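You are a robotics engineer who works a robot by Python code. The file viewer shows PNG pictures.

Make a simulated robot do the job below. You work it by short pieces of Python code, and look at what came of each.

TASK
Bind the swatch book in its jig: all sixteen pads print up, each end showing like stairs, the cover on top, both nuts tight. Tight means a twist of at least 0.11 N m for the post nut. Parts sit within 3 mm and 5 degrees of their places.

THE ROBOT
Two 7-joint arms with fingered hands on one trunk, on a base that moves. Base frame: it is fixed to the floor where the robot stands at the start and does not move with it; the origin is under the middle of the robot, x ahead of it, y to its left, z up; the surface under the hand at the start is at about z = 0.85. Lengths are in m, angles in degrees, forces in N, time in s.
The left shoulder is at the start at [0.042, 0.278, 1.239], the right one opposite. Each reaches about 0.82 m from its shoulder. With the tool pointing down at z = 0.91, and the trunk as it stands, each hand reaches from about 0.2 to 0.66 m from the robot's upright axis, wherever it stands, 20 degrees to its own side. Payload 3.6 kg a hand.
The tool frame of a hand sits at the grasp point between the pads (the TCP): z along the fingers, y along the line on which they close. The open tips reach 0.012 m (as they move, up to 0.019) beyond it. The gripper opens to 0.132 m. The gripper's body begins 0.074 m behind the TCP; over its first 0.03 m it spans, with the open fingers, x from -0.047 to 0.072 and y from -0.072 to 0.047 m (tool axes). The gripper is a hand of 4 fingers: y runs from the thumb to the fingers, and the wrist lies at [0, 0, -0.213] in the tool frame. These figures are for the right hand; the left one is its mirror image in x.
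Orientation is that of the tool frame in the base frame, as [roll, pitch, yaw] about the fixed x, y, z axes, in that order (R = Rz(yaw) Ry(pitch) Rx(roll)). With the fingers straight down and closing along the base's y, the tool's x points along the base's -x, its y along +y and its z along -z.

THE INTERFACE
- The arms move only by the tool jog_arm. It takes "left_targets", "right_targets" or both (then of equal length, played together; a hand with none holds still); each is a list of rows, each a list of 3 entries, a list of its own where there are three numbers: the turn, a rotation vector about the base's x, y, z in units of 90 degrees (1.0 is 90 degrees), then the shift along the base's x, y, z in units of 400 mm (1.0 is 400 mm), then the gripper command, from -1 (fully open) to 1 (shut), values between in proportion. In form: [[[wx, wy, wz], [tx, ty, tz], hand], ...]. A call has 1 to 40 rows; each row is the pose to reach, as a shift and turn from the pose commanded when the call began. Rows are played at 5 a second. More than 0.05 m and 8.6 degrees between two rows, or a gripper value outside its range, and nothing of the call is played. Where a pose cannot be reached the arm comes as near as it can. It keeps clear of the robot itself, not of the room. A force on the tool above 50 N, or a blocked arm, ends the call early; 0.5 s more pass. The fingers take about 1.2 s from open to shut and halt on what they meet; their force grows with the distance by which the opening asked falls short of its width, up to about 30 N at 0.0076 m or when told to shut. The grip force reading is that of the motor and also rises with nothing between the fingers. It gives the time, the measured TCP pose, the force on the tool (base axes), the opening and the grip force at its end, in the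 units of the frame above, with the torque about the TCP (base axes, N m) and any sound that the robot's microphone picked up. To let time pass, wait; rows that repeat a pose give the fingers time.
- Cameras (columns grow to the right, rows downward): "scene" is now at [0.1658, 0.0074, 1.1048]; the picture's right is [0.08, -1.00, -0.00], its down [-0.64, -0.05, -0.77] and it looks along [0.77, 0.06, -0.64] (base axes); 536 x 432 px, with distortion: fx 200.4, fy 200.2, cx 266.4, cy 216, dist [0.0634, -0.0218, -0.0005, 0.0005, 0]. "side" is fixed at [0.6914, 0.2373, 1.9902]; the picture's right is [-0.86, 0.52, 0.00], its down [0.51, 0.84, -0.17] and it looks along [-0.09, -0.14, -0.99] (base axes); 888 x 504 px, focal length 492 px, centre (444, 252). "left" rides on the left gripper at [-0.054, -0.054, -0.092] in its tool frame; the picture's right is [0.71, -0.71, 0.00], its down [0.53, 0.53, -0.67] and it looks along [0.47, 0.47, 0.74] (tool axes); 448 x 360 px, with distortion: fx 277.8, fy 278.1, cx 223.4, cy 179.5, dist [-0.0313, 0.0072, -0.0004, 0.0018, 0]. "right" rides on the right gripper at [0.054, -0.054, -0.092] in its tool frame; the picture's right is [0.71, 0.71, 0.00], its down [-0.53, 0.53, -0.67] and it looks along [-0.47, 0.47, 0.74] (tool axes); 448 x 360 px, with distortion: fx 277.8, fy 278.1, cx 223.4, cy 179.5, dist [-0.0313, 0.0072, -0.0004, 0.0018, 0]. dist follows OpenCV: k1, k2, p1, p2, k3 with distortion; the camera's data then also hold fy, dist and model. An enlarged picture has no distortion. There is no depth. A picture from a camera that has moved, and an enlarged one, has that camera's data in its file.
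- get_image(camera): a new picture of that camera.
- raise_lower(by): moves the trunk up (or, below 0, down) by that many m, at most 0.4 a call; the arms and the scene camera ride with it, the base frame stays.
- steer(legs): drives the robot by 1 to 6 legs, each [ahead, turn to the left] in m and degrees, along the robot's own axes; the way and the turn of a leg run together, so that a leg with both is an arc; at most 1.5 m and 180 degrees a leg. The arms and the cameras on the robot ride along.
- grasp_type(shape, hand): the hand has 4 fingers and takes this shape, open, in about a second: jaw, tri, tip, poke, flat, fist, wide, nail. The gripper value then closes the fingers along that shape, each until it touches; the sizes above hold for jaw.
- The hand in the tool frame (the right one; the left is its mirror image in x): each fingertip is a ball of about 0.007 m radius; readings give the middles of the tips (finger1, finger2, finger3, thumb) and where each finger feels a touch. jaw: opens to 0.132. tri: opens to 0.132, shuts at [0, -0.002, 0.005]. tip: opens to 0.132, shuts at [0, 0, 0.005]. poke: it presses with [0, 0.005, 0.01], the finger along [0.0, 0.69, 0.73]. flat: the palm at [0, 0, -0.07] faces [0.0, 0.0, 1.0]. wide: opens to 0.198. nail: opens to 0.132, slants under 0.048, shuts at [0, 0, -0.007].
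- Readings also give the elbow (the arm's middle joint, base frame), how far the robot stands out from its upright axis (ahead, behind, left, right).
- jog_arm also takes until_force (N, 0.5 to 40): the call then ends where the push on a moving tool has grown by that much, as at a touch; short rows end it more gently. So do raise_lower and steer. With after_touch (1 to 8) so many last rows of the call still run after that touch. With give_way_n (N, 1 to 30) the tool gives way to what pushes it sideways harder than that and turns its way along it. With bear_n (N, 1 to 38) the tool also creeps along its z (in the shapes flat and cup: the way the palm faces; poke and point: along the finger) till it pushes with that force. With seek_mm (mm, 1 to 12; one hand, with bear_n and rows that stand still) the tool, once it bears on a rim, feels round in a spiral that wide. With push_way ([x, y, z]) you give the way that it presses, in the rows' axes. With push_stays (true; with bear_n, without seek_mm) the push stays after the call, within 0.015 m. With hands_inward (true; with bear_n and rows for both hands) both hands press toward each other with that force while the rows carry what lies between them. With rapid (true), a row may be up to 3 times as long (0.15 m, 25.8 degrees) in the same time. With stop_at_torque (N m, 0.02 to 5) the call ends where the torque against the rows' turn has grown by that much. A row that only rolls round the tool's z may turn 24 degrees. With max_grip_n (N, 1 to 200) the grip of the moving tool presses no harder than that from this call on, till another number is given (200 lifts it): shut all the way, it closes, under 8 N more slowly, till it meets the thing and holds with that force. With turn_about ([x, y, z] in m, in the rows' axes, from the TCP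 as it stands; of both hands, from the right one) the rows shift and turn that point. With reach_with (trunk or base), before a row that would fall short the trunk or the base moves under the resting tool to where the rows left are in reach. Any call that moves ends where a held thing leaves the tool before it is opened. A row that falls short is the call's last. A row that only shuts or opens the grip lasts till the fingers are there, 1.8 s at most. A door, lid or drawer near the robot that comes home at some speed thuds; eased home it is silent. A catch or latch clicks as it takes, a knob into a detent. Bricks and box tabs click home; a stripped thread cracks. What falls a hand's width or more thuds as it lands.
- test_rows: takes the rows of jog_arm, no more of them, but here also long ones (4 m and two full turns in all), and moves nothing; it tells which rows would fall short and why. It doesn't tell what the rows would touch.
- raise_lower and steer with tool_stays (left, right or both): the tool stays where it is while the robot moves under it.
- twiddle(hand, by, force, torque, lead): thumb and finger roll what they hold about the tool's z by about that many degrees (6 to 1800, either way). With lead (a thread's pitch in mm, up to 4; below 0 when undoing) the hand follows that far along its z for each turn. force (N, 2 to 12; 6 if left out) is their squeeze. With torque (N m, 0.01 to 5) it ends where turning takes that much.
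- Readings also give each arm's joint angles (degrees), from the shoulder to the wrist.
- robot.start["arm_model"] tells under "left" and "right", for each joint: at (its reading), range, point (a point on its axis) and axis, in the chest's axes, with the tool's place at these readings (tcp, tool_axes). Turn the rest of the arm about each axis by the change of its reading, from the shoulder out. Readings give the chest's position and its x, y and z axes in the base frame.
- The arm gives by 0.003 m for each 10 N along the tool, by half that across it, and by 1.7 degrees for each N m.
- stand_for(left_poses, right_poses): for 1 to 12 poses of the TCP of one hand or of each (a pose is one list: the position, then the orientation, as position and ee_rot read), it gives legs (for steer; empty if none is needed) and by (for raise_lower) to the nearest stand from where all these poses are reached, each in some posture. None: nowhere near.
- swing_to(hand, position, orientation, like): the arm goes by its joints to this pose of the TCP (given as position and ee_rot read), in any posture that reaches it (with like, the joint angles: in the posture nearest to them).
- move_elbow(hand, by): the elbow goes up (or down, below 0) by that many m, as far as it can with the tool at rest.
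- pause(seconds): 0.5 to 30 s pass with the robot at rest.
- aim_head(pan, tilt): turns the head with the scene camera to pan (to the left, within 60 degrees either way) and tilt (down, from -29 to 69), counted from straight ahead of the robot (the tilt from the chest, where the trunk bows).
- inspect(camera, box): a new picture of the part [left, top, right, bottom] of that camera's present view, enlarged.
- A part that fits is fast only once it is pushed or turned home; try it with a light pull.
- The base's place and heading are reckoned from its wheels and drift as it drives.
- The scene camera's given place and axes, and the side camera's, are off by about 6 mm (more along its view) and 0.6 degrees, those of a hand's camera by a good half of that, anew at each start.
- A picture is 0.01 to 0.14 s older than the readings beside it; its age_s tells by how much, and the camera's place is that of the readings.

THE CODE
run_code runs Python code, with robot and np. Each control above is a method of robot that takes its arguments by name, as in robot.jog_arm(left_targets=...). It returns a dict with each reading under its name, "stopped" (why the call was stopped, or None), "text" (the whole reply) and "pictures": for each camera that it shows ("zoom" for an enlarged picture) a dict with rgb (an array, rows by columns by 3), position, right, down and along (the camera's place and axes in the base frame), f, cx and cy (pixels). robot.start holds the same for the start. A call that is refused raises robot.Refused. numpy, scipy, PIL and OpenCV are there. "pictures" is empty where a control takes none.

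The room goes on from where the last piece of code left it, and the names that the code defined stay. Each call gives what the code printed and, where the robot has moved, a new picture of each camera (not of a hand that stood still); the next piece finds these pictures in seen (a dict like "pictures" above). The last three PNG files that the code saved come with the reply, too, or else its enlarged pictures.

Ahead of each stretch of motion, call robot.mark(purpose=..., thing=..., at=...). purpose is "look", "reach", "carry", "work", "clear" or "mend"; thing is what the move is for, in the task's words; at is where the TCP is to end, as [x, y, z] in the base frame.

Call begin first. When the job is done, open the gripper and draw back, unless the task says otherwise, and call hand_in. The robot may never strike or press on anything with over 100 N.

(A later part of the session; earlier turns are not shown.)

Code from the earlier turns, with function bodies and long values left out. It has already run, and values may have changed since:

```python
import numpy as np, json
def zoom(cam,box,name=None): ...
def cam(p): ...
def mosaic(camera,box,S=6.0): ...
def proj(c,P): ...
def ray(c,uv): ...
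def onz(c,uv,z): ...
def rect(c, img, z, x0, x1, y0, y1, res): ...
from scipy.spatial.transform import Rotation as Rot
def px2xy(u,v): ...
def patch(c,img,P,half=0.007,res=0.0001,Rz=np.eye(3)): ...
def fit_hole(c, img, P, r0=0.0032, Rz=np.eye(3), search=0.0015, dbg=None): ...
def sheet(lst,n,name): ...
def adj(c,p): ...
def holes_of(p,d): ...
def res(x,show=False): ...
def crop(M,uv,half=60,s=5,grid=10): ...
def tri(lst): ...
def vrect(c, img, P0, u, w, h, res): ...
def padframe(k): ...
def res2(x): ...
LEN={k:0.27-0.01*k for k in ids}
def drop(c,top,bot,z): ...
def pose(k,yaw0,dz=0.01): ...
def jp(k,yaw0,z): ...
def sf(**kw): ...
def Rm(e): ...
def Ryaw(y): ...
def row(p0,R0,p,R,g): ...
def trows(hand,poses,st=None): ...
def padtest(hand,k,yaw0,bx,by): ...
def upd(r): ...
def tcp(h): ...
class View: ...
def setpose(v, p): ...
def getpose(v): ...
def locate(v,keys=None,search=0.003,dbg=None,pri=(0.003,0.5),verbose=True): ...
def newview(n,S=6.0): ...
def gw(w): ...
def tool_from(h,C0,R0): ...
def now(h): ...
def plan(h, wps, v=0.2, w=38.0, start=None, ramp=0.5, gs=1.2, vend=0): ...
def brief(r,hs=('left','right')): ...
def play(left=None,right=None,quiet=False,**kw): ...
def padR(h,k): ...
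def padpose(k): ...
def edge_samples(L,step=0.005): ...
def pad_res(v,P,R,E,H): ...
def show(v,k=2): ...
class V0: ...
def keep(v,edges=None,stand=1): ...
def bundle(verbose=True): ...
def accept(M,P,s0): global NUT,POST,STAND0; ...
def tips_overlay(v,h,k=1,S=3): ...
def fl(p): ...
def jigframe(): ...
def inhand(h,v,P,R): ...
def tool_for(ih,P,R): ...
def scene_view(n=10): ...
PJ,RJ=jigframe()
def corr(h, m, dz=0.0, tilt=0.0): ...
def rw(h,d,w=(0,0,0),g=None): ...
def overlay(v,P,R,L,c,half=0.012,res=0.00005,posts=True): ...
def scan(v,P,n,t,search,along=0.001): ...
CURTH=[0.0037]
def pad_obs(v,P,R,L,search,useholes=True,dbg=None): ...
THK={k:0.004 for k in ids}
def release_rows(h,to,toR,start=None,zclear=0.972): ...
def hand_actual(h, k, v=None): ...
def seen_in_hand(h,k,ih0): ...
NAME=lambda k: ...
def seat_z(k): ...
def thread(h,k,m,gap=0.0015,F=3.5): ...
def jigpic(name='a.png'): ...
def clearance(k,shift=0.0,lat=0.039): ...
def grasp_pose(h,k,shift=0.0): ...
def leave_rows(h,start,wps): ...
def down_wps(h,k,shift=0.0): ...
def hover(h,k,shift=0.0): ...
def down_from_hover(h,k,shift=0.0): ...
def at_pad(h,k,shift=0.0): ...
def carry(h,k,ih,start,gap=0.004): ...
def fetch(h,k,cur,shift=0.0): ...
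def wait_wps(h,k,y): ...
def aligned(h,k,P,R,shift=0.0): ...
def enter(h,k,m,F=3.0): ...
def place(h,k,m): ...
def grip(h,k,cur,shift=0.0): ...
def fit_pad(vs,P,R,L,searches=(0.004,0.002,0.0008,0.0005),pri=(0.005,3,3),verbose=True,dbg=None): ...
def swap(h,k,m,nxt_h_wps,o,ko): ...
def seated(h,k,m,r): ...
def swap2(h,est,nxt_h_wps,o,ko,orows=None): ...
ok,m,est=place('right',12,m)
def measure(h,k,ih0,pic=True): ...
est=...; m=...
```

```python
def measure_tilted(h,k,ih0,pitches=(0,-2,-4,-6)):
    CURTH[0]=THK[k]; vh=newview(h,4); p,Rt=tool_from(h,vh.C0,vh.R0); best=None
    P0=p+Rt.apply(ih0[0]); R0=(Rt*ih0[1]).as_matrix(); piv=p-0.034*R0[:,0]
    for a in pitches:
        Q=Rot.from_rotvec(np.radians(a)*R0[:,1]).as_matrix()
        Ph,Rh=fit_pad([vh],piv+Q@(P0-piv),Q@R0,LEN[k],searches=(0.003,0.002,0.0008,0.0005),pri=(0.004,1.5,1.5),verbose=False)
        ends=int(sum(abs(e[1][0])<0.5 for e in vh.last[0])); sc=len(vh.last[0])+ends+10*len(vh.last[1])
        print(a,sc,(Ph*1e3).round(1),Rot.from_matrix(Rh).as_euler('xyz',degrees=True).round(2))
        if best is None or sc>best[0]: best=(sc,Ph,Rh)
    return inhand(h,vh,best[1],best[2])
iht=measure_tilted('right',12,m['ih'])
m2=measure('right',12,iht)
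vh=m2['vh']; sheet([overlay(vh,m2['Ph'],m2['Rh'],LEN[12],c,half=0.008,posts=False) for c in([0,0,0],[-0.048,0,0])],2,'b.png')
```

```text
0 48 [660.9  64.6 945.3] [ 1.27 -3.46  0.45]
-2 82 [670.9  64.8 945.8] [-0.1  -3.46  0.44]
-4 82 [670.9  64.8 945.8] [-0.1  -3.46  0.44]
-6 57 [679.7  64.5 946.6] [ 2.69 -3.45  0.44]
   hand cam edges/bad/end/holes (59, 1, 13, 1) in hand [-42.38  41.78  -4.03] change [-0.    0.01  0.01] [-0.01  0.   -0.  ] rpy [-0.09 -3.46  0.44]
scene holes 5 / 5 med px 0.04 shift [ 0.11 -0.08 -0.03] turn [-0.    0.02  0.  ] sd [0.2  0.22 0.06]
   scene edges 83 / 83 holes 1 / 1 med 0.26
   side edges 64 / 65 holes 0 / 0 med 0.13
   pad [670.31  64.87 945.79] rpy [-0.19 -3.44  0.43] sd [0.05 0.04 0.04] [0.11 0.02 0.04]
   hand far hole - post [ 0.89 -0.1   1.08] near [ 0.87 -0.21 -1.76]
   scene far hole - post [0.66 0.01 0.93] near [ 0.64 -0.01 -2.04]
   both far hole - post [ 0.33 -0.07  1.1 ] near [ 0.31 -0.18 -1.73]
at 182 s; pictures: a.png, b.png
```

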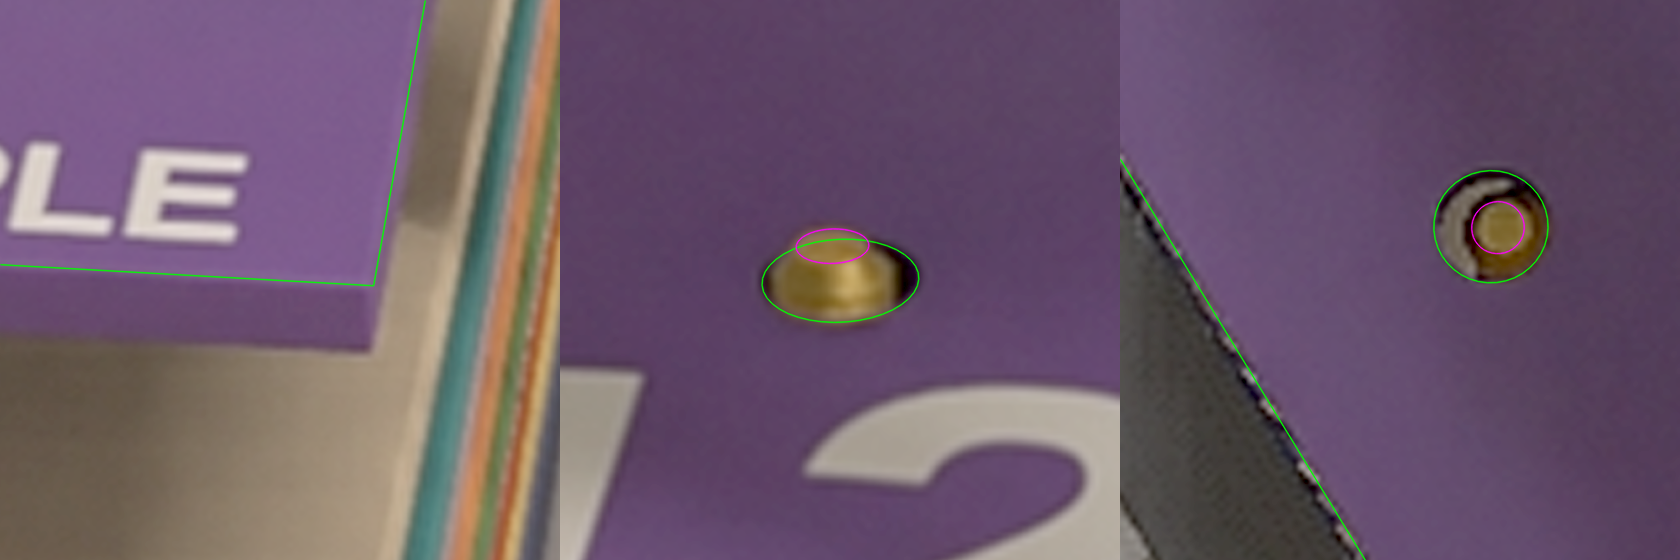

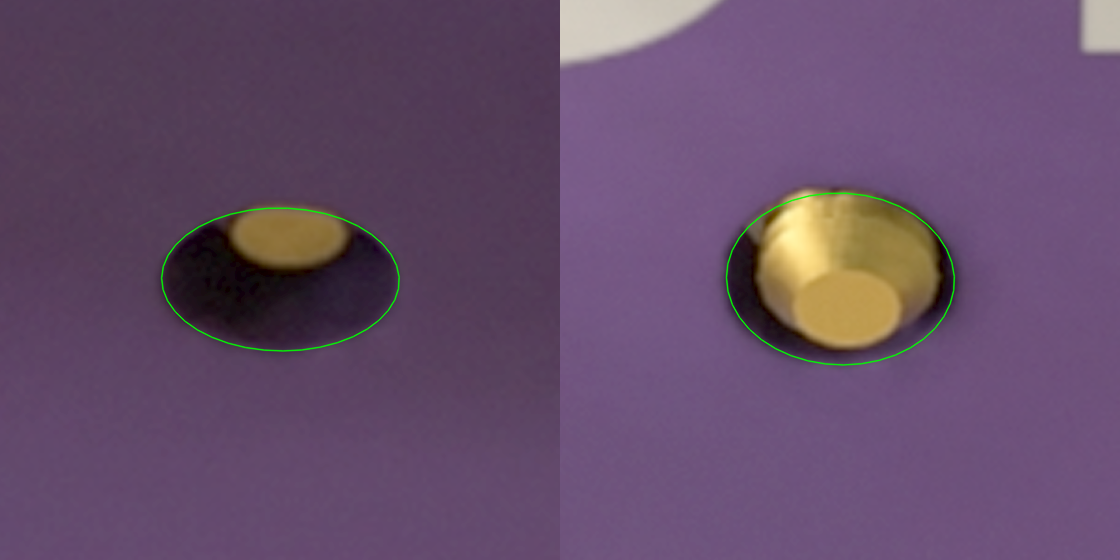

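```python
def level_rows(h,m,n=3):
    Ps,Rs,ih=m['P'],m['R'],m['ih']
    a=tool_for(ih,Ps,Rs); piv=Ps+Rs@np.array([-0.048,0,-0.002]); rows=[]
    wv=(Rot.from_matrix(RJ)*Rot.from_matrix(Rs).inv()).as_rotvec()
    for s in np.linspace(0,1,n+1)[1:]:
        Rn=(Rot.from_rotvec(wv*s)*Rot.from_matrix(Rs)).as_matrix(); pv=piv+s*np.r_[(POST['near']-piv)[:2],0]
        b=tool_for(ih,pv-Rn@np.array([-0.048,0,-0.002]),Rn); d,w=b[0]-a[0],(b[1]*a[1].inv()).as_rotvec(degrees=True); rows.append(rw(h,d,w))
    return rows,d,w,b[0]
rows,d,w,tp=level_rows('right',m2,4)
rows+=[rw('right',d-[0,0,z],w) for z in(0.0005,0.0015,0.003,0.0045,0.006,0.0075)]
robot.mark(purpose='mend',thing='pad 12',at=fl(tp-[0,0,0.026]))
r=play(right=rows,until_force=3)
iht=measure_tilted('right',12,m2['ih'],(0,-2,2))
m2=measure('right',12,iht)
```

```text
t 184.4 stopped: None [('right_touch', [[0.0424, -0.0033, 0.0046], [-0.0036, 0.043, 0.0023], [-0.045, 0.003, 0.0024], [0.0031, -0.0465, 0.0059]])]
  right [0.6105, 0.0659, 0.9338] [-177.2, -2.4, 134.3] F [-0.4, 0.1, 0.0] T [-0.02, 0.02, 0.0] w 0.0815 gf 6.6
  >> ["right joints allow a turn about the tool's z of: [150.0, -190.0]"]
0 83 [670.5  64.2 934.5] [0.02 0.07 0.02]
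-2 58 [676.3  64.2 934.5] [-0.17  0.06  0.03]
2 50 [663.6  63.8 934.8] [2.54 0.06 0.03]
   hand cam edges/bad/end/holes (59, 1, 13, 2) in hand [-42.36  41.9   -4.02] change [ 0.1  -0.1  -0.07] [-0.06 -0.01 -0.01] rpy [0.05 0.02 0.02]
scene holes 6 / 6 med px 0.06 shift [ 0.1  -0.02  0.01] turn [0.   0.02 0.  ] sd [0.19 0.2  0.05]
   scene edges 84 / 84 holes 0 / 0 med 0.23
   side edges 30 / 32 holes 0 / 0 med 0.32
   pad [666.    63.12 936.86] rpy [0.2  0.67 0.26] sd [0.06 0.06 0.05] [0.12 0.03 0.04]
   hand far hole - post [  0.43  -0.77 -10.07] near [  0.32  -0.53 -10.  ]
   scene far hole - post [-3.75 -1.72 -7.97] near [-3.86 -1.6  -7.48]
   both far hole - post [-3.97 -1.83 -7.83] near [-4.08 -1.79 -7.22]
at 184 s; pictures: scene, right, side, a.png
```

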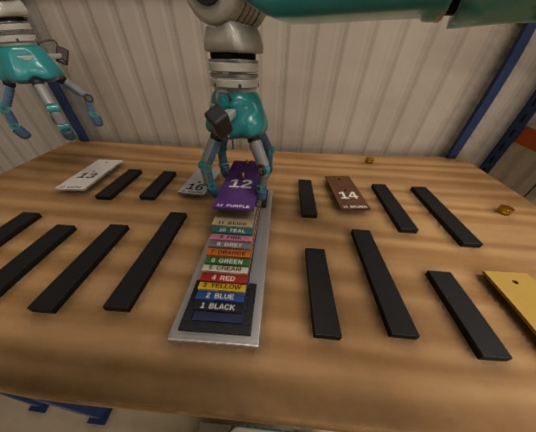

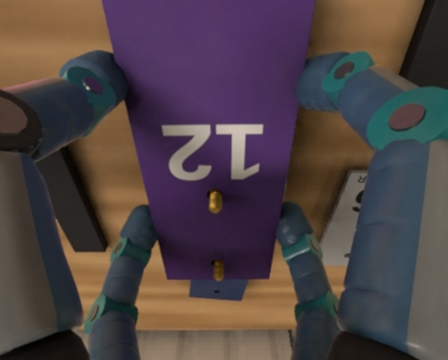

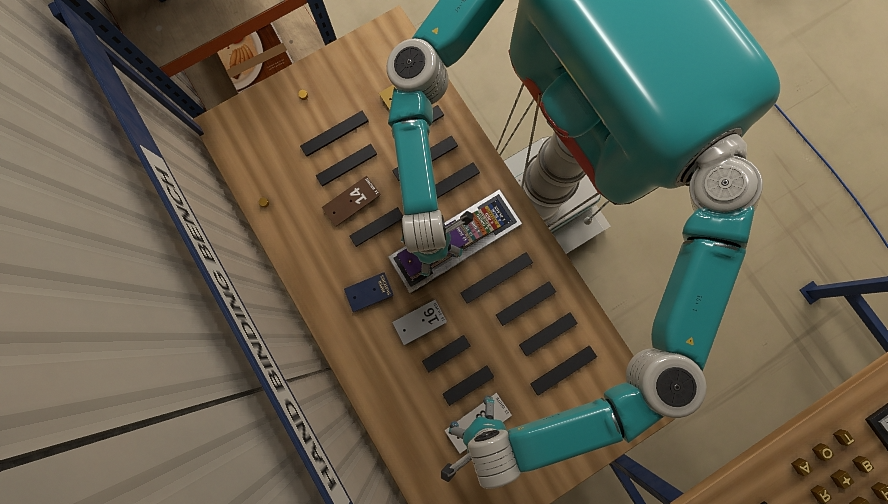

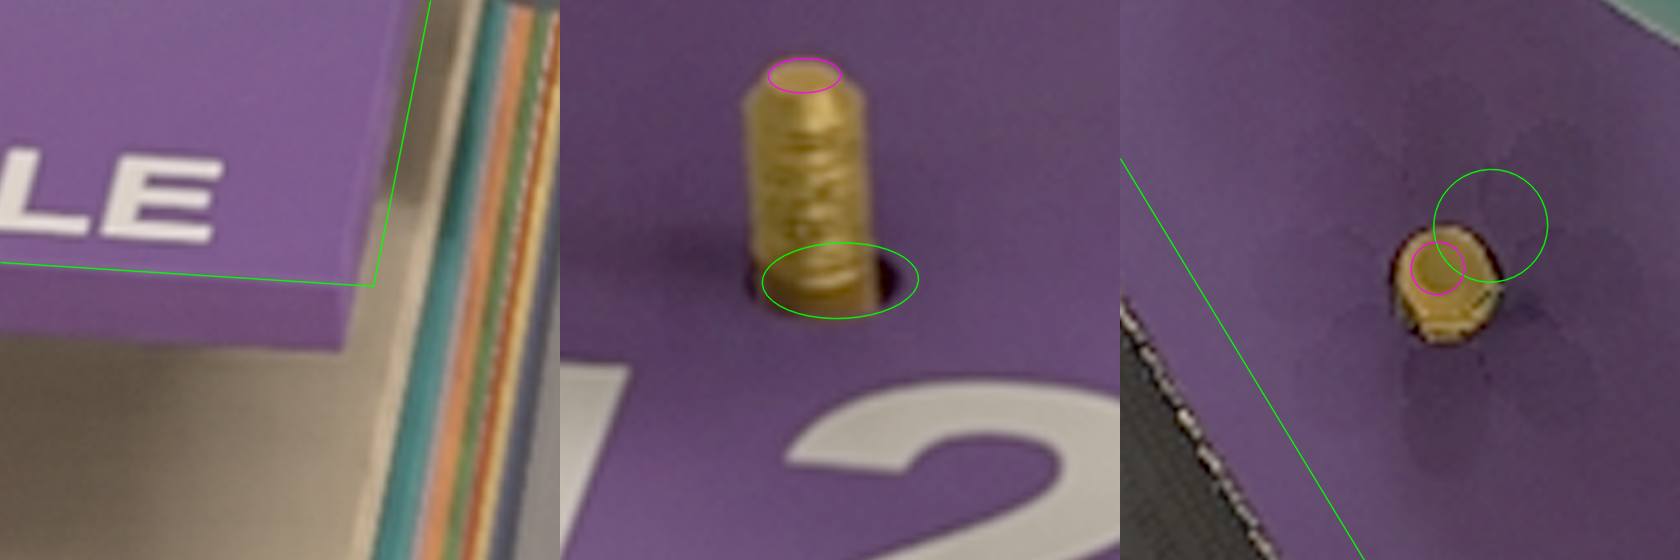

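```python
o=np.array([0,0.0001,0])
r=play(right=[rw('right',o-[0,0,z]) for z in(0.001,0.003,0.006,0.009,0.012,0.0145,0.0165,0.018)],until_force=3)
iht=measure_tilted('right',12,m2['ih'],(0,-2)); p,Rt=now('right'); print('gap',(p+Rt.apply(iht[0]+iht[1].apply([-0.059,0,0])))[2]-seat_z(12))
jigpic()
```

```text
t 186.4 stopped: stopped in row 8 (right hand): the force on the tool changed by as much as was asked; the commanded pose now lies on the row's line, as far along as the tool got [('right_touch', [[0.0428, -0.0029, 0.0052], [-0.0028, 0.0426, 0.0043], [-0.045, 0.0029, 0.0047], [0.0035, -0.0455, 0.0064]])]
  right [0.6107, 0.0669, 0.9216] [-177.3, -2.3, 134.3] F [-0.6, -0.4, 1.7] T [0.04, -0.05, 0.0] w 0.0814 gf 6.8
  >> ["right joints allow a turn about the tool's z of: [150.0, -190.0]", "stopped in row 8 (right hand): the force on the tool changed by as much as was asked; the commanded pose now lies on the row's line, as far along as the tool got"]
0 73 [669.1  65.1 923.3] [-0.02 -0.41 -0.04]
-2 54 [673.6  65.1 923.4] [ 0.24 -0.41 -0.05]
gap 0.008154491082171145
at 186 s; pictures: scene, right, side, a.png
```

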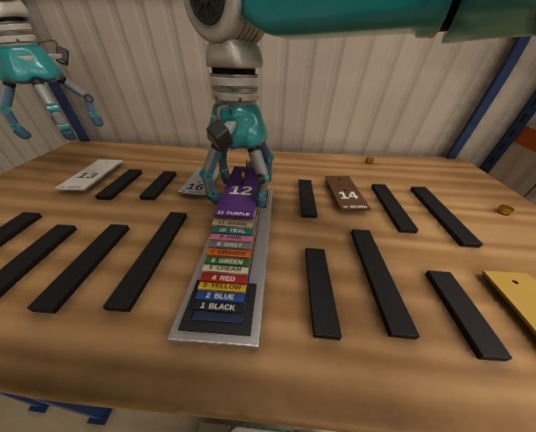

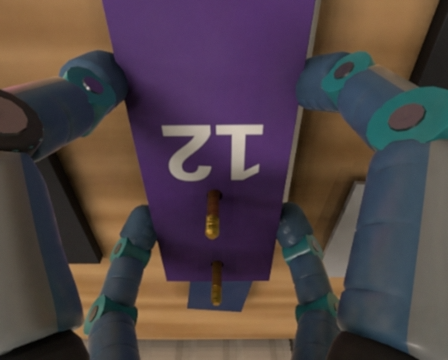

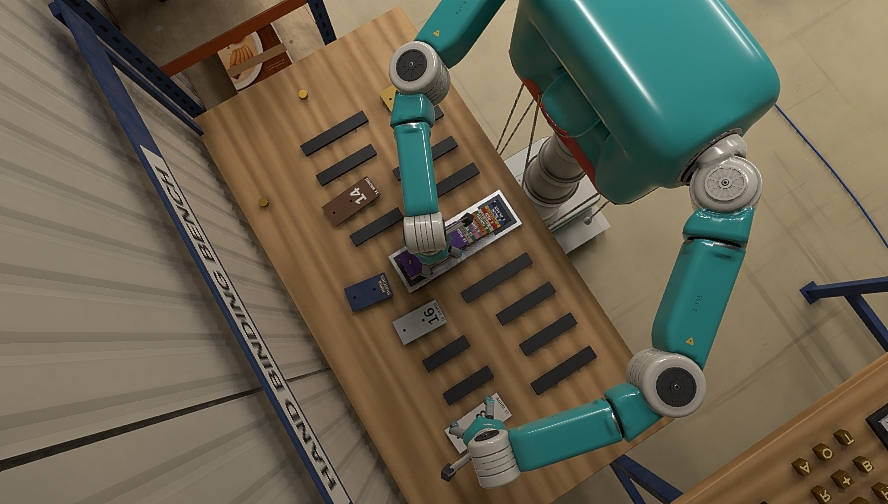

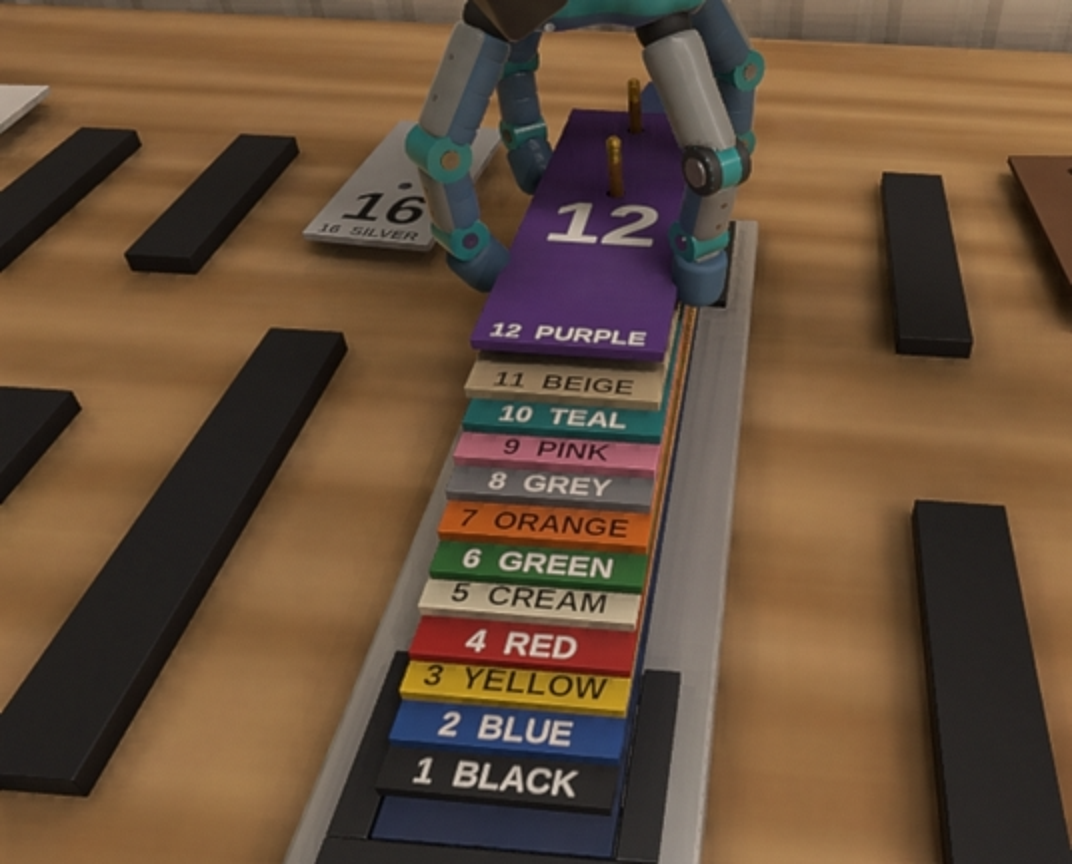

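```python
DEPTH=0.0022
r=play(right=[rw('right',[0,0,0],g=gw(0.085)),rw('right',[0,0,-0.002],g=gw(0.088)),rw('right',[0,0,-0.004],g=gw(0.091))])
cur,m=swap2('right',now('right'),hover('right',14),'left',13)
```

```text
t 187.5 stopped: None []
  right [0.6101, 0.0663, 0.9167] [-177.2, -2.5, 134.4] F [0.6, -0.2, 0.0] T [0.02, 0.01, 0.01] w 0.0889 gf 0.2
  >> ["right joints allow a turn about the tool's z of: [150.0, -190.0]"]
   left edges 58 bad 0 holes 1 tool by pad [720.9 439.4 967.9] minus reading [0.63 0.85 0.26] [-0.02  0.04 -0.22]
every row is in reach
t 190.5 stopped: None []
  left [0.7208, 0.4392, 0.8677] [-179.9, -0.1, -131.4] F [-0.2, -0.2, -1.0] T [-0.01, 0.0, 0.02] w 0.0956 gf 0.0
  right [0.7126, -0.1422, 0.9658] [179.8, -0.3, 140.7] F [-0.4, 0.0, -0.4] T [-0.04, 0.01, -0.03] w 0.0962 gf 0.0
  >> ["left joints allow a turn about the tool's z of: [140.0, -200.0]", "right joints allow a turn about the tool's z of: [180.0, -170.0]"]
   left edges 64 bad 0 holes 2 tool by pad [722.1 438.7 867.4] minus reading [0.34 0.95 0.25] [-0.15 -0.09 -0.16]
   off by [ 0.06 -0.19 -0.29] [-0.11  0.04  0.06]
t 191.6 stopped: None [('left_touch', [[-0.0447, -0.0047, 0.005], [0.0038, 0.0434, 0.0054], [0.0448, 0.0041, 0.0049], [-0.004, -0.0447, 0.0047]])]
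  left [0.7209, 0.4394, 0.8678] [-179.9, -0.1, -131.4] F [-0.7, 0.4, 0.5] T [-0.01, -0.04, 0.03] w 0.0849 gf 6.0
  >> ["left joints allow a turn about the tool's z of: [140.0, -200.0]"]
   in hand [-37.81 -38.68   2.02] mid z 1.89 56 6 2
t 195.7 stopped: None [('left_touch', [[-0.0441, -0.0034, 0.004], [0.0034, 0.0441, 0.0046], [0.0441, 0.0032, 0.0051], [-0.0028, -0.0451, 0.0052]])]
  left [0.6146, 0.0635, 0.9542] [-179.7, -0.1, -134.6] F [0.3, -0.3, -0.8] T [-0.02, -0.01, -0.01] w 0.0809 gf 5.5
  >> ["left joints allow a turn about the tool's z of: [200.0, -160.0]"]
   hand cam edges/bad/end/holes (55, 3, 14, 1) in hand [-38.02 -39.     1.69] change [-0.21 -0.32 -0.33] [ 0.25 -0.02  0.13] rpy [-0.34 -0.22  0.42]
scene holes 4 / 4 med px 0.02 shift [ 0.01  0.02 -0.02] turn [-0.01  0.01  0.01] sd [0.29 0.24 0.11]
   scene edges 79 / 81 holes 2 / 2 med 0.34
   side edges 35 / 38 holes 1 / 1 med 0.12
   pad [670.71  63.98 952.59] rpy [-0.14 -0.32  0.35] sd [0.06 0.03 0.04] [0.1  0.03 0.04]
   hand far hole - post [-0.42 -1.27  7.47] near [-0.54 -1.36  7.33]
   scene far hole - post [ 0.87 -1.02  7.84] near [ 0.76 -0.91  7.52]
   both far hole - post [ 0.73 -0.96  7.9 ] near [ 0.62 -0.99  7.68]
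at 196 s; pictures: scene, right, left, side, b.png, a.png
```

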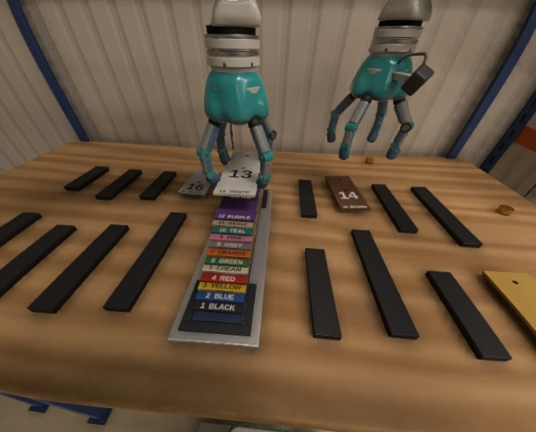

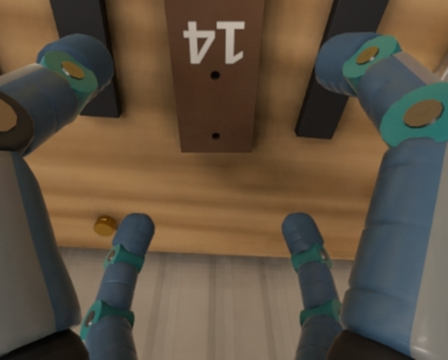

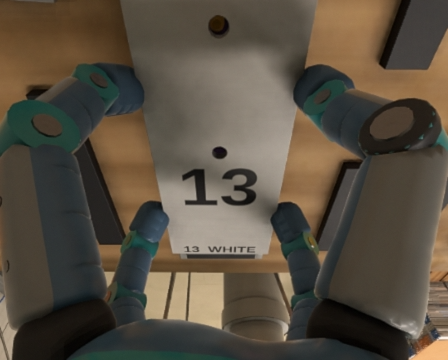

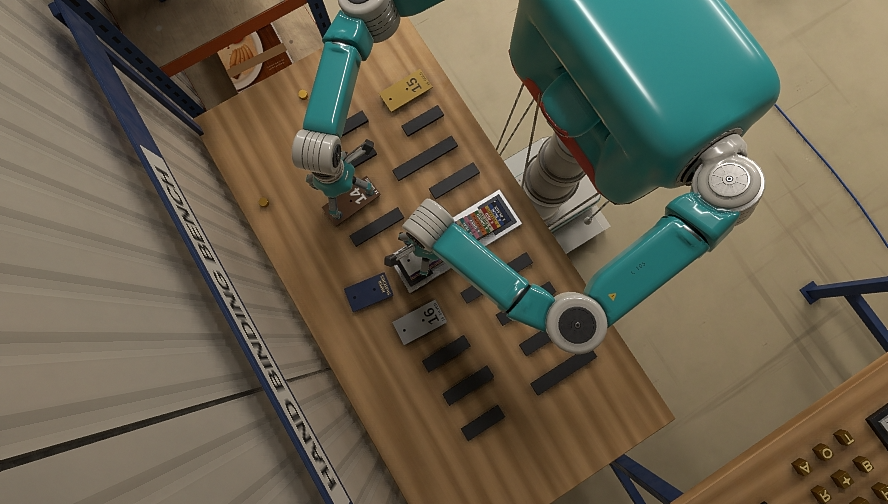

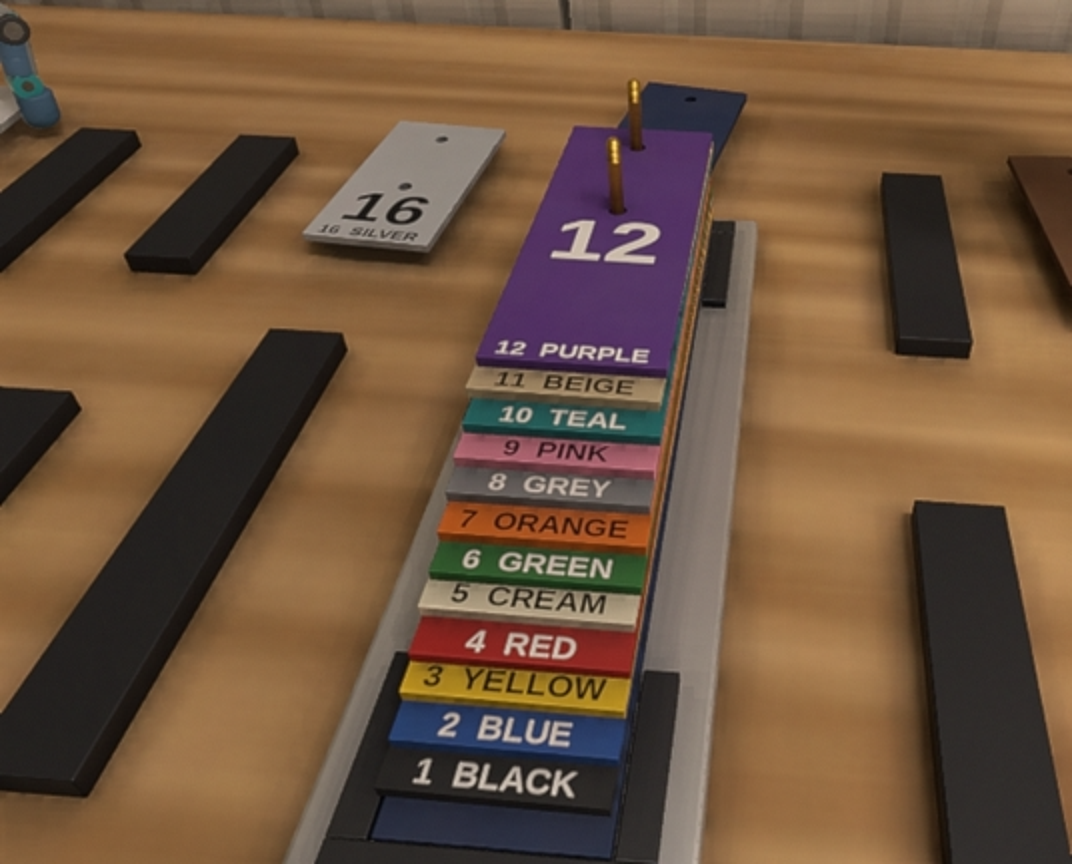

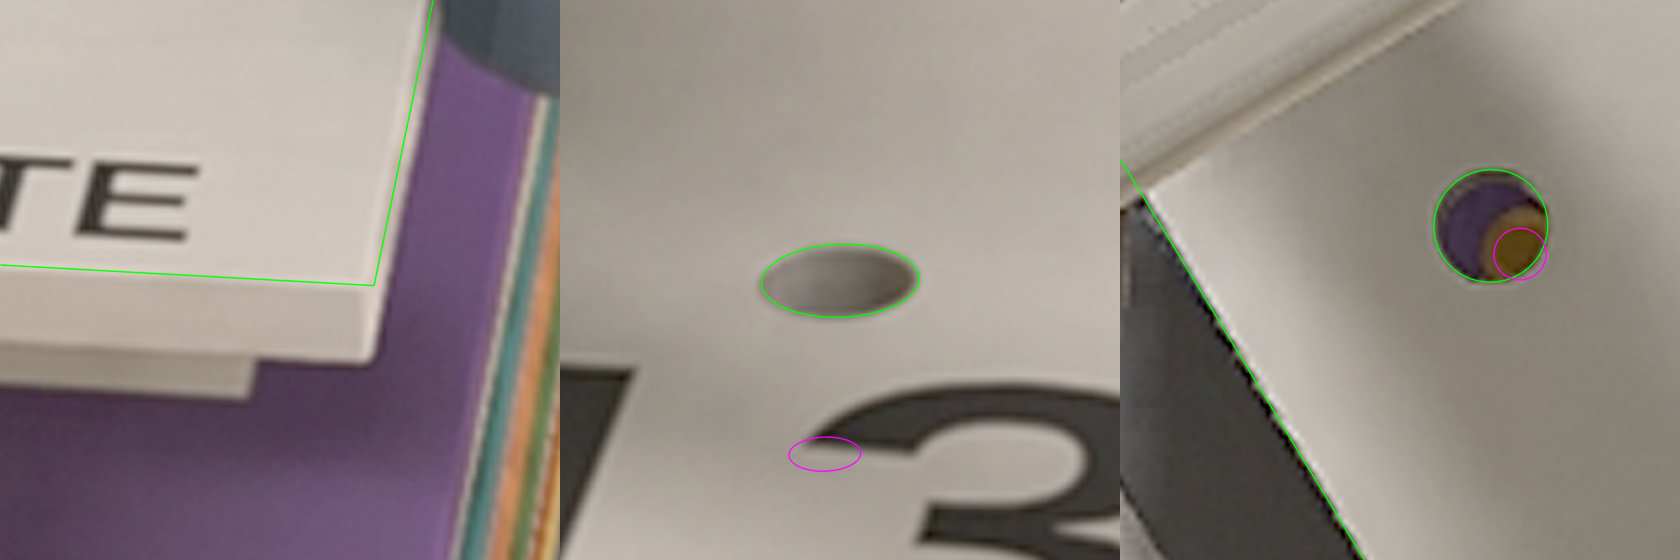

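```python
def thread(h,k,m,gap=0.0015,F=3.5):
    d,w,tp=corr(h,m); mid=m['P']-(LEN[k]/2-0.016)*m['R'][:,0]
    D=mid[2]-seat_z(k)-gap
    zs=[0.0005]
    while zs[-1]<D-1e-6:
        z=zs[-1]; step=min(0.004,0.0012+0.5*z,max(0.0015,(D-z)*0.55)); zs.append(min(D,z+step))
    print('   step',(d*1e3).round(2),w.round(2),'down',round(D*1e3,1),'rows',len(zs))
    robot.mark(purpose='carry',thing=NAME(k),at=fl(tp-[0,0,D]))
    r=play(**{h:[rw(h,d-[0,0,z],w) for z in zs]},until_force=F)
    return r,(tp-[0,0,D],None)
ok,m,est=place('left',13,m)
if ok: cur,m=swap2('left',est,wait_wps('left',16,0.27),'right',14)
```

```text
step [-0.68  1.    0.  ] [-0.    0.   -0.04] down 10.4
t 197.4 stopped: None [('left_touch', [[-0.0441, -0.0026, 0.0046], [0.0037, 0.0441, 0.0061], [0.0444, 0.0031, 0.0059], [-0.0031, -0.0459, 0.0049]])]
  left [0.6137, 0.0657, 0.9448] [-179.6, -0.1, -134.8] F [0.1, -1.5, 0.6] T [0.0, -0.02, 0.03] w 0.0817 gf 5.8
  >> ["left joints allow a turn about the tool's z of: [200.0, -160.0]"]
   hand cam edges/bad/end/holes (55, 2, 14, 1) in hand [-37.68 -38.82   2.04] change [0.34 0.18 0.35] [-0.12 -0.19  0.02] rpy [-0.06 -0.32  0.27]
scene holes 4 / 4 med px 0.04 shift [ 0.04  0.01 -0.  ] turn [-0.01  0.01 -0.  ] sd [0.29 0.24 0.11]
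   scene edges 76 / 77 holes 1 / 1 med 0.19
   side edges 40 / 41 holes 1 / 1 med 0.13
   pad [670.11  65.59 942.15] rpy [-0.07 -0.34  0.27] sd [0.05 0.04 0.04] [0.1  0.03 0.04]
   hand far hole - post [-1.72 -1.13 -2.61] near [-1.83 -1.1  -2.82]
   scene far hole - post [ 0.24  0.66 -2.63] near [ 0.12  0.81 -2.96]
   both far hole - post [ 0.14  0.64 -2.54] near [ 0.03  0.68 -2.78]
   step [-0.08 -0.68  0.  ] [-0.    0.    0.04] down 21.6 rows 9
t 199.7 stopped: None [('left_touch', [[-0.0441, -0.0027, 0.0052], [0.0025, 0.0438, 0.0063], [0.0444, 0.0032, 0.0051], [-0.003, -0.0454, 0.0046]])]
  left [0.6144, 0.0647, 0.9219] [-179.6, -0.1, -134.8] F [0.7, -0.3, 0.6] T [-0.02, 0.01, 0.01] w 0.0814 gf 5.9
  >> ["left joints allow a turn about the tool's z of: [200.0, -160.0]"]
   gap mm 1.8 True
   right edges 55 bad 1 holes 2 tool by pad [ 712.7 -142.2  967.7] minus reading [ 0.7   0.03 -0.01] [ 0.    0.2  -0.05]
every row is in reach
t 202.8 stopped: None []
  left [0.7185, 0.2712, 0.9692] [179.8, 0.0, -138.6] F [0.5, -0.4, 0.8] T [0.0, -0.02, 0.0] w 0.0963 gf 0.0
  right [0.7127, -0.1431, 0.8663] [-180.0, 0.2, 140.1] F [0.3, -0.9, 0.2] T [0.0, 0.01, 0.0] w 0.0962 gf 0.1
  >> ["left joints allow a turn about the tool's z of: [160.0, -180.0]", "right joints allow a turn about the tool's z of: [210.0, -160.0]"]
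   right edges 59 bad 3 holes 2 tool by pad [ 712.4 -143.5  867.6] minus reading [ 0.81 -1.17  0.7 ] [0.02 0.1  0.05]
   off by [ 0.09  0.31 -0.1 ] [-0.19 -0.08 -0.3 ]
t 203.9 stopped: None [('right_touch', [[0.0461, -0.0038, 0.0049], [-0.0039, 0.0462, 0.0049], [-0.0444, 0.0039, 0.0054], [0.0041, -0.0452, 0.006]])]
  right [0.7127, -0.1431, 0.8663] [-180.0, 0.2, 140.1] F [0.5, 0.9, 0.2] T [0.02, 0.02, 0.01] w 0.0853 gf 6.3
  >> ["right joints allow a turn about the tool's z of: [210.0, -160.0]"]
   in hand [-33.76  34.73   1.97] mid z 2.0 56 3 2
t 207.2 stopped: None [('right_touch', [[0.0453, -0.003, 0.0055], [-0.0034, 0.0438, 0.0053], [-0.0439, 0.0024, 0.0051], [0.003, -0.0444, 0.0052]])]
  right [0.6217, 0.0631, 0.9534] [-179.9, -0.1, 135.2] F [0.4, -0.4, -1.5] T [0.01, -0.03, 0.01] w 0.0808 gf 6.4
  >> ["right joints allow a turn about the tool's z of: [150.0, -190.0]"]
   hand cam edges/bad/end/holes (50, 4, 13, 1) in hand [-34.01  34.63   2.03] change [-0.25 -0.1   0.06] [ 0.2   0.15 -0.37] rpy [0.15 0.19 1.01]
scene holes 2 / 2 med px 0.01 shift [ 0.03 -0.04 -0.09] turn [-0.01  0.01  0.  ] sd [0.34 0.29 0.11]
   scene edges 74 / 74 holes 1 / 1 med 0.14
   side edges 47 / 48 holes 0 / 0 med 0.24
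   pad [670.68  63.55 951.46] rpy [0.23 0.27 0.87] sd [0.06 0.04 0.04] [0.09 0.02 0.04]
   hand far hole - post [ 0.58 -2.99  8.22] near [ 0.47 -3.57  8.44]
   scene far hole - post [ 0.5  -1.36  6.84] near [ 0.39 -1.8   7.07]
   both far hole - post [ 0.7  -1.39  6.77] near [ 0.59 -1.86  7.05]
at 207 s; pictures: scene, right, left, side, b.png, a.png
```

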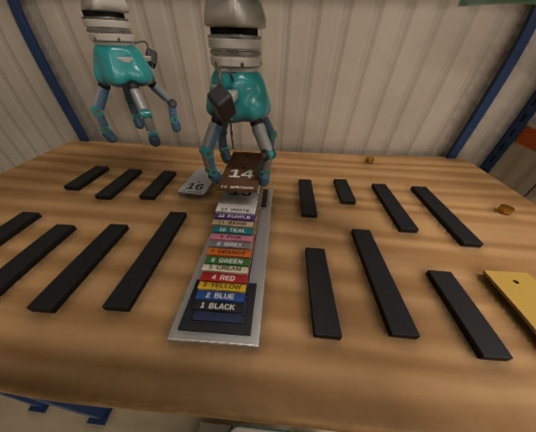

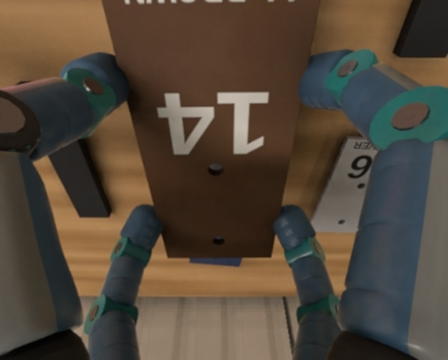

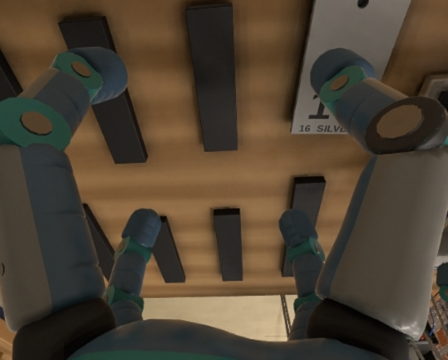

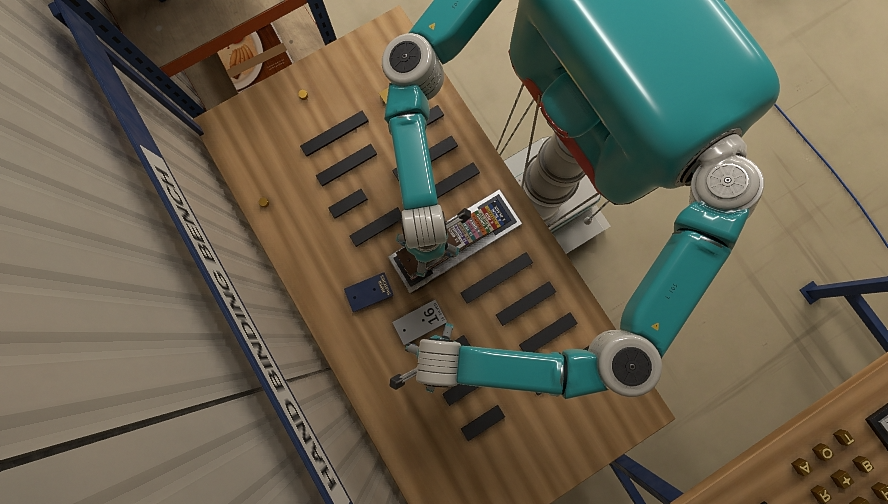

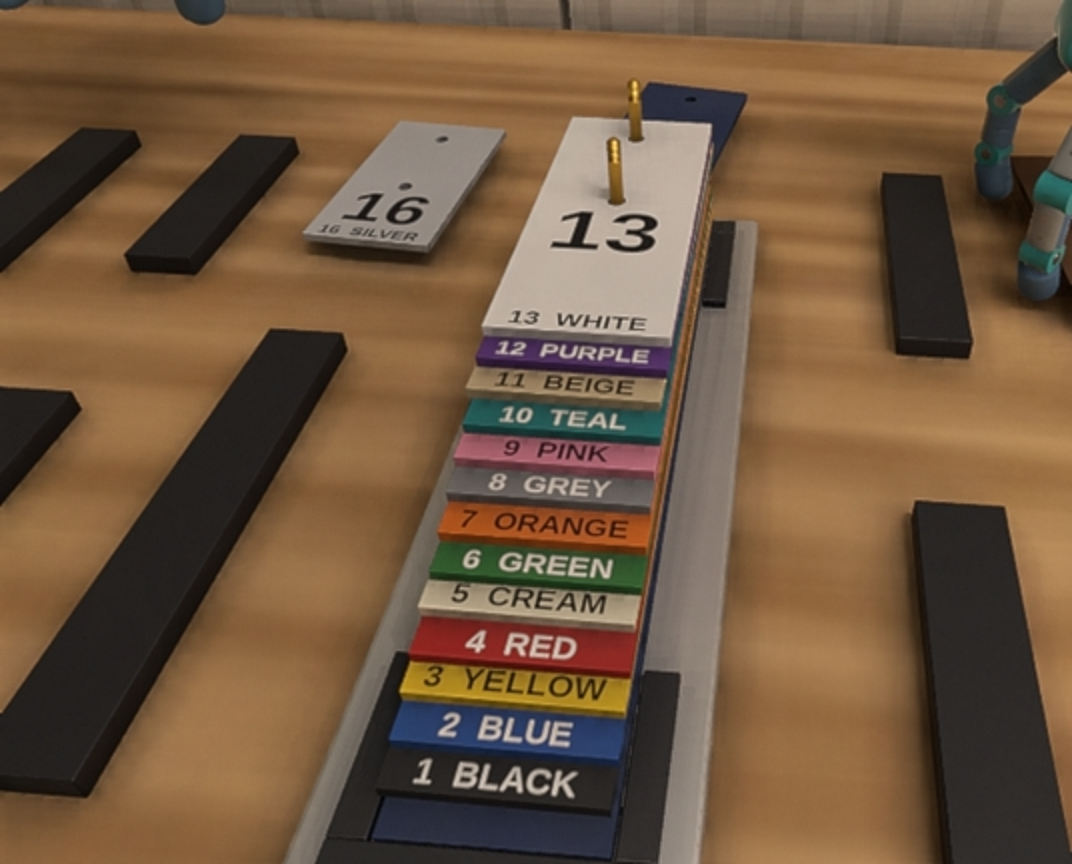

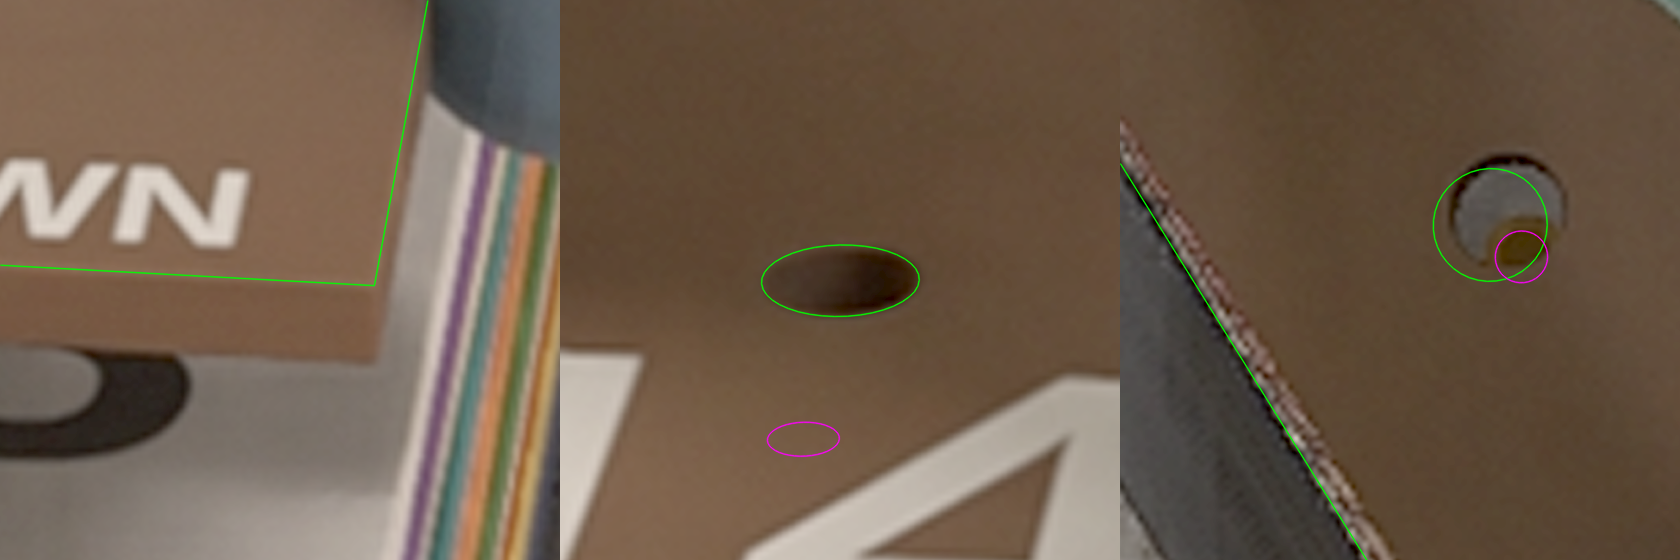

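```python
def measure(h,k,ih0,pic=True):
    ih,Ph,Rh,vh=seen_in_hand(h,k,ih0)
    vs=scene_view(); Ps,Rs=fit_pad([vs],Ph,Rh,LEN[k],searches=(0.003,0.0015,0.0008,0.0005),pri=(0.003,0.2,0.3),verbose=False)
    Ps=Ps+[-0.00085,-0.00013,0.00036]; P1=Ps
    vd=newview('side'); o=vd.hole(Ps,Rs,0.0025)
    if o:
        print('   side hole',((o['P']-Ps)*1e3).round(2),round(o['r']*1e3,2),round(o['e']*1e3,3))
        if abs(o['r']-0.00325)<0.00025 and o['e']<0.00013:
            dv=(Ps-vs.C); P1=Ps+dv/dv[0]*(o['P']-Ps)[0]
    P2,R2=fit_pad([vs,vd],P1,Rs,LEN[k],searches=(0.0005,0.0005),pri=(0.0003,0.2,0.3))
    for nm,P_,R_ in(('hand',Ph,Rh),('scene',Ps,Rs),('both',P2,R2)):
        print('  ',nm,'far hole - post',((P_-POST['far'])*1e3).round(2),'near',((P_-0.048*R_[:,0]-POST['near'])*1e3).round(2))
    if pic: sheet([overlay(vs,P2,R2,LEN[k],c) for c in([0.016-LEN[k],-0.025,0],[-0.048,0,0])]+[overlay(vd,P2,R2,LEN[k],[0.006,0,0],half=0.016)],3,'a.png')
    return dict(ih=ih,Ph=Ph,Rh=Rh,P=P2,R=R2,vh=vh,vs=vs)
m=measure('right',14,m['ih'])
```

```text
hand cam edges/bad/end/holes (50, 4, 13, 2) in hand [-33.92  34.53   1.96] change [ 0.09 -0.1  -0.07] [-0.11  0.03 -0.02] rpy [0.26 0.14 1.03]
scene holes 2 / 2 med px 0.01 shift [ 0.03 -0.04 -0.08] turn [-0.01  0.01  0.  ] sd [0.34 0.29 0.11]
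   side hole [-1.01  0.12  0.  ] 2.98 0.068
   scene edges 70 / 71 holes 1 / 1 med 0.14
   side edges 51 / 51 holes 0 / 0 med 0.26
   pad [670.68  63.55 951.46] rpy [0.2  0.26 0.84] sd [0.06 0.04 0.04] [0.09 0.02 0.04]
   hand far hole - post [ 0.44 -2.99  8.29] near [ 0.34 -3.59  8.46]
   scene far hole - post [ 0.44 -1.38  6.87] near [ 0.34 -1.82  7.1 ]
   both far hole - post [ 0.71 -1.39  6.77] near [ 0.6  -1.84  7.03]
at 207 s; pictures: a.png
```

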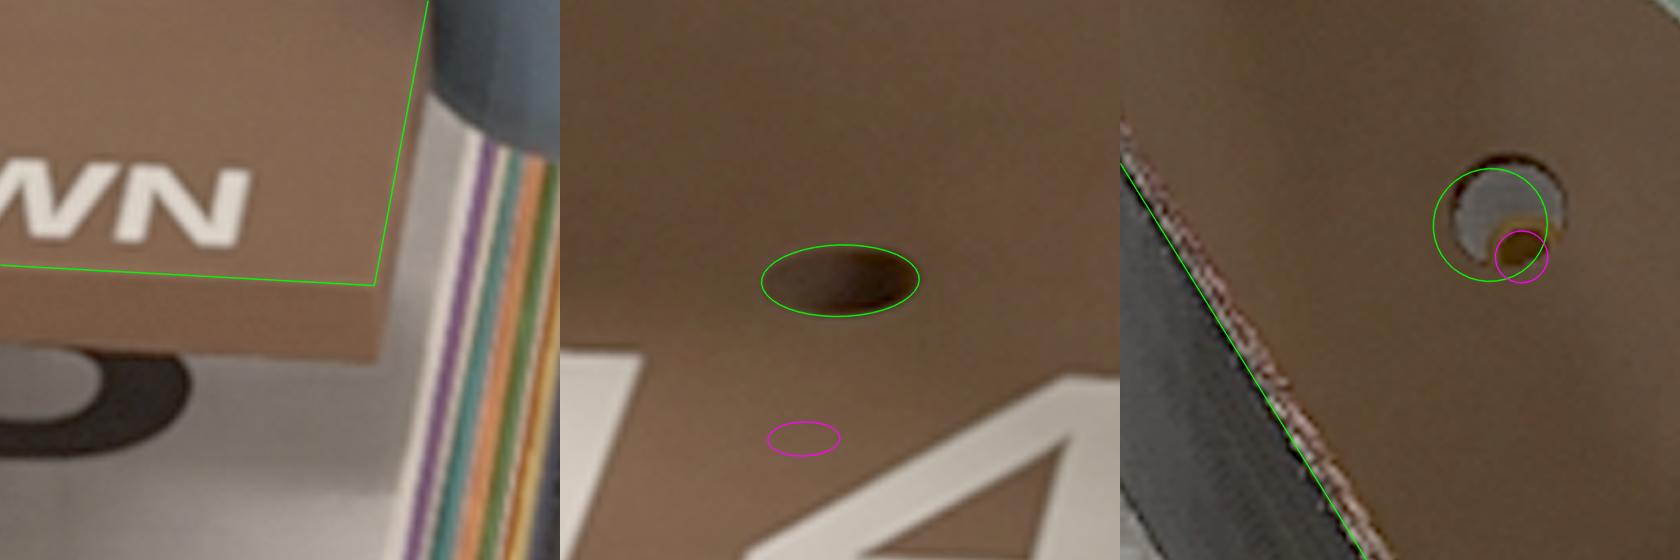

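```python
def measure(h,k,ih0,pic=True):
    ih,Ph,Rh,vh=seen_in_hand(h,k,ih0)
    vs=scene_view(); Ps,Rs=fit_pad([vs],Ph,Rh,LEN[k],searches=(0.003,0.0015,0.0008,0.0005),pri=(0.003,0.2,0.3),verbose=False)
    Ps=Ps+[-0.00085,-0.00013,0.00036]; P2=None
    vd=newview('side'); o=vd.hole(Ps,Rs,0.0025)
    if o:
        print('   side hole',((o['P']-Ps)*1e3).round(2),round(o['r']*1e3,2),round(o['e']*1e3,3))
        if abs(o['r']-0.00315)<0.00028 and o['e']<0.0001 and abs((o['P']-Ps)[1])<0.0007:
            dv=(Ps-vs.C); P2=Ps+dv/dv[0]*(o['P']-Ps)[0]; R2=Rs
    if P2 is None: P2,R2=fit_pad([vs,vd],Ps,Rs,LEN[k],searches=(0.0005,0.0005),pri=(0.0003,0.2,0.3))
    for nm,P_,R_ in(('hand',Ph,Rh),('scene',Ps,Rs),('both',P2,R2)):
        print('  ',nm,'far hole - post',((P_-POST['far'])*1e3).round(2),'near',((P_-0.048*R_[:,0]-POST['near'])*1e3).round(2))
    if pic: sheet([overlay(vs,P2,R2,LEN[k],c) for c in([0.016-LEN[k],-0.025,0],[-0.048,0,0])]+[overlay(vd,P2,R2,LEN[k],[0.006,0,0],half=0.016)],3,'a.png')
    return dict(ih=ih,Ph=Ph,Rh=Rh,P=P2,R=R2,vh=vh,vs=vs)
m=measure('right',14,m['ih'],pic=False)
r=enter('right',14,m); m=measure('right',14,m['ih'])
```

```text
hand cam edges/bad/end/holes (50, 4, 13, 2) in hand [-33.92  34.52   1.95] change [-0.01 -0.01 -0.01] [-0.01  0.    0.01] rpy [0.26 0.13 1.02]
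scene holes 2 / 2 med px 0.01 shift [ 0.03 -0.04 -0.08] turn [-0.01  0.01  0.  ] sd [0.34 0.29 0.11]
   side hole [-1.08  0.1   0.  ] 2.98 0.064
   hand far hole - post [ 0.44 -3.    8.3 ] near [ 0.34 -3.6   8.46]
   scene far hole - post [ 0.53 -1.36  6.83] near [ 0.42 -1.79  7.05]
   both far hole - post [-0.55 -1.55  7.3 ] near [-0.66 -1.98  7.53]
   step [0.61 1.98 0.  ] [-0.    0.   -0.51] down 9.8
t 208.9 stopped: None [('right_touch', [[0.0439, -0.0028, 0.0048], [-0.0023, 0.0439, 0.0053], [-0.0441, 0.0035, 0.0054], [0.0034, -0.0443, 0.0054]])]
  right [0.6216, 0.0657, 0.9443] [-179.5, 0.3, 134.8] F [-1.1, 0.4, -0.6] T [-0.03, -0.02, 0.01] w 0.0808 gf 5.5
  >> ["right joints allow a turn about the tool's z of: [150.0, -190.0]"]
   hand cam edges/bad/end/holes (53, 4, 14, 0) in hand [-34.01  34.68   2.08] change [-0.09  0.16  0.12] [ 0.19 -0.06 -0.  ] rpy [-0.42  0.44  0.45]
scene holes 2 / 2 med px 0.01 shift [ 0.04 -0.02 -0.09] turn [-0.01  0.01  0.01] sd [0.34 0.29 0.11]
   side hole [-1.87 -0.08  0.04] 3.17 0.18
   scene edges 62 / 63 holes 0 / 0 med 0.11
   side edges 36 / 38 holes 0 / 0 med 0.36
   pad [661.38  62.79 946.56] rpy [0.04 1.34 0.92] sd [0.07 0.06 0.05] [0.1  0.03 0.05]
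   hand far hole - post [ 0.79 -0.02 -2.45] near [ 0.68 -0.14 -2.03]
   scene far hole - post [-8.64 -2.09  1.86] near [-8.73 -2.55  2.97]
   both far hole - post [-8.6  -2.16  1.87] near [-8.69 -2.67  3.05]
at 209 s; pictures: scene, right, side, a.png
```

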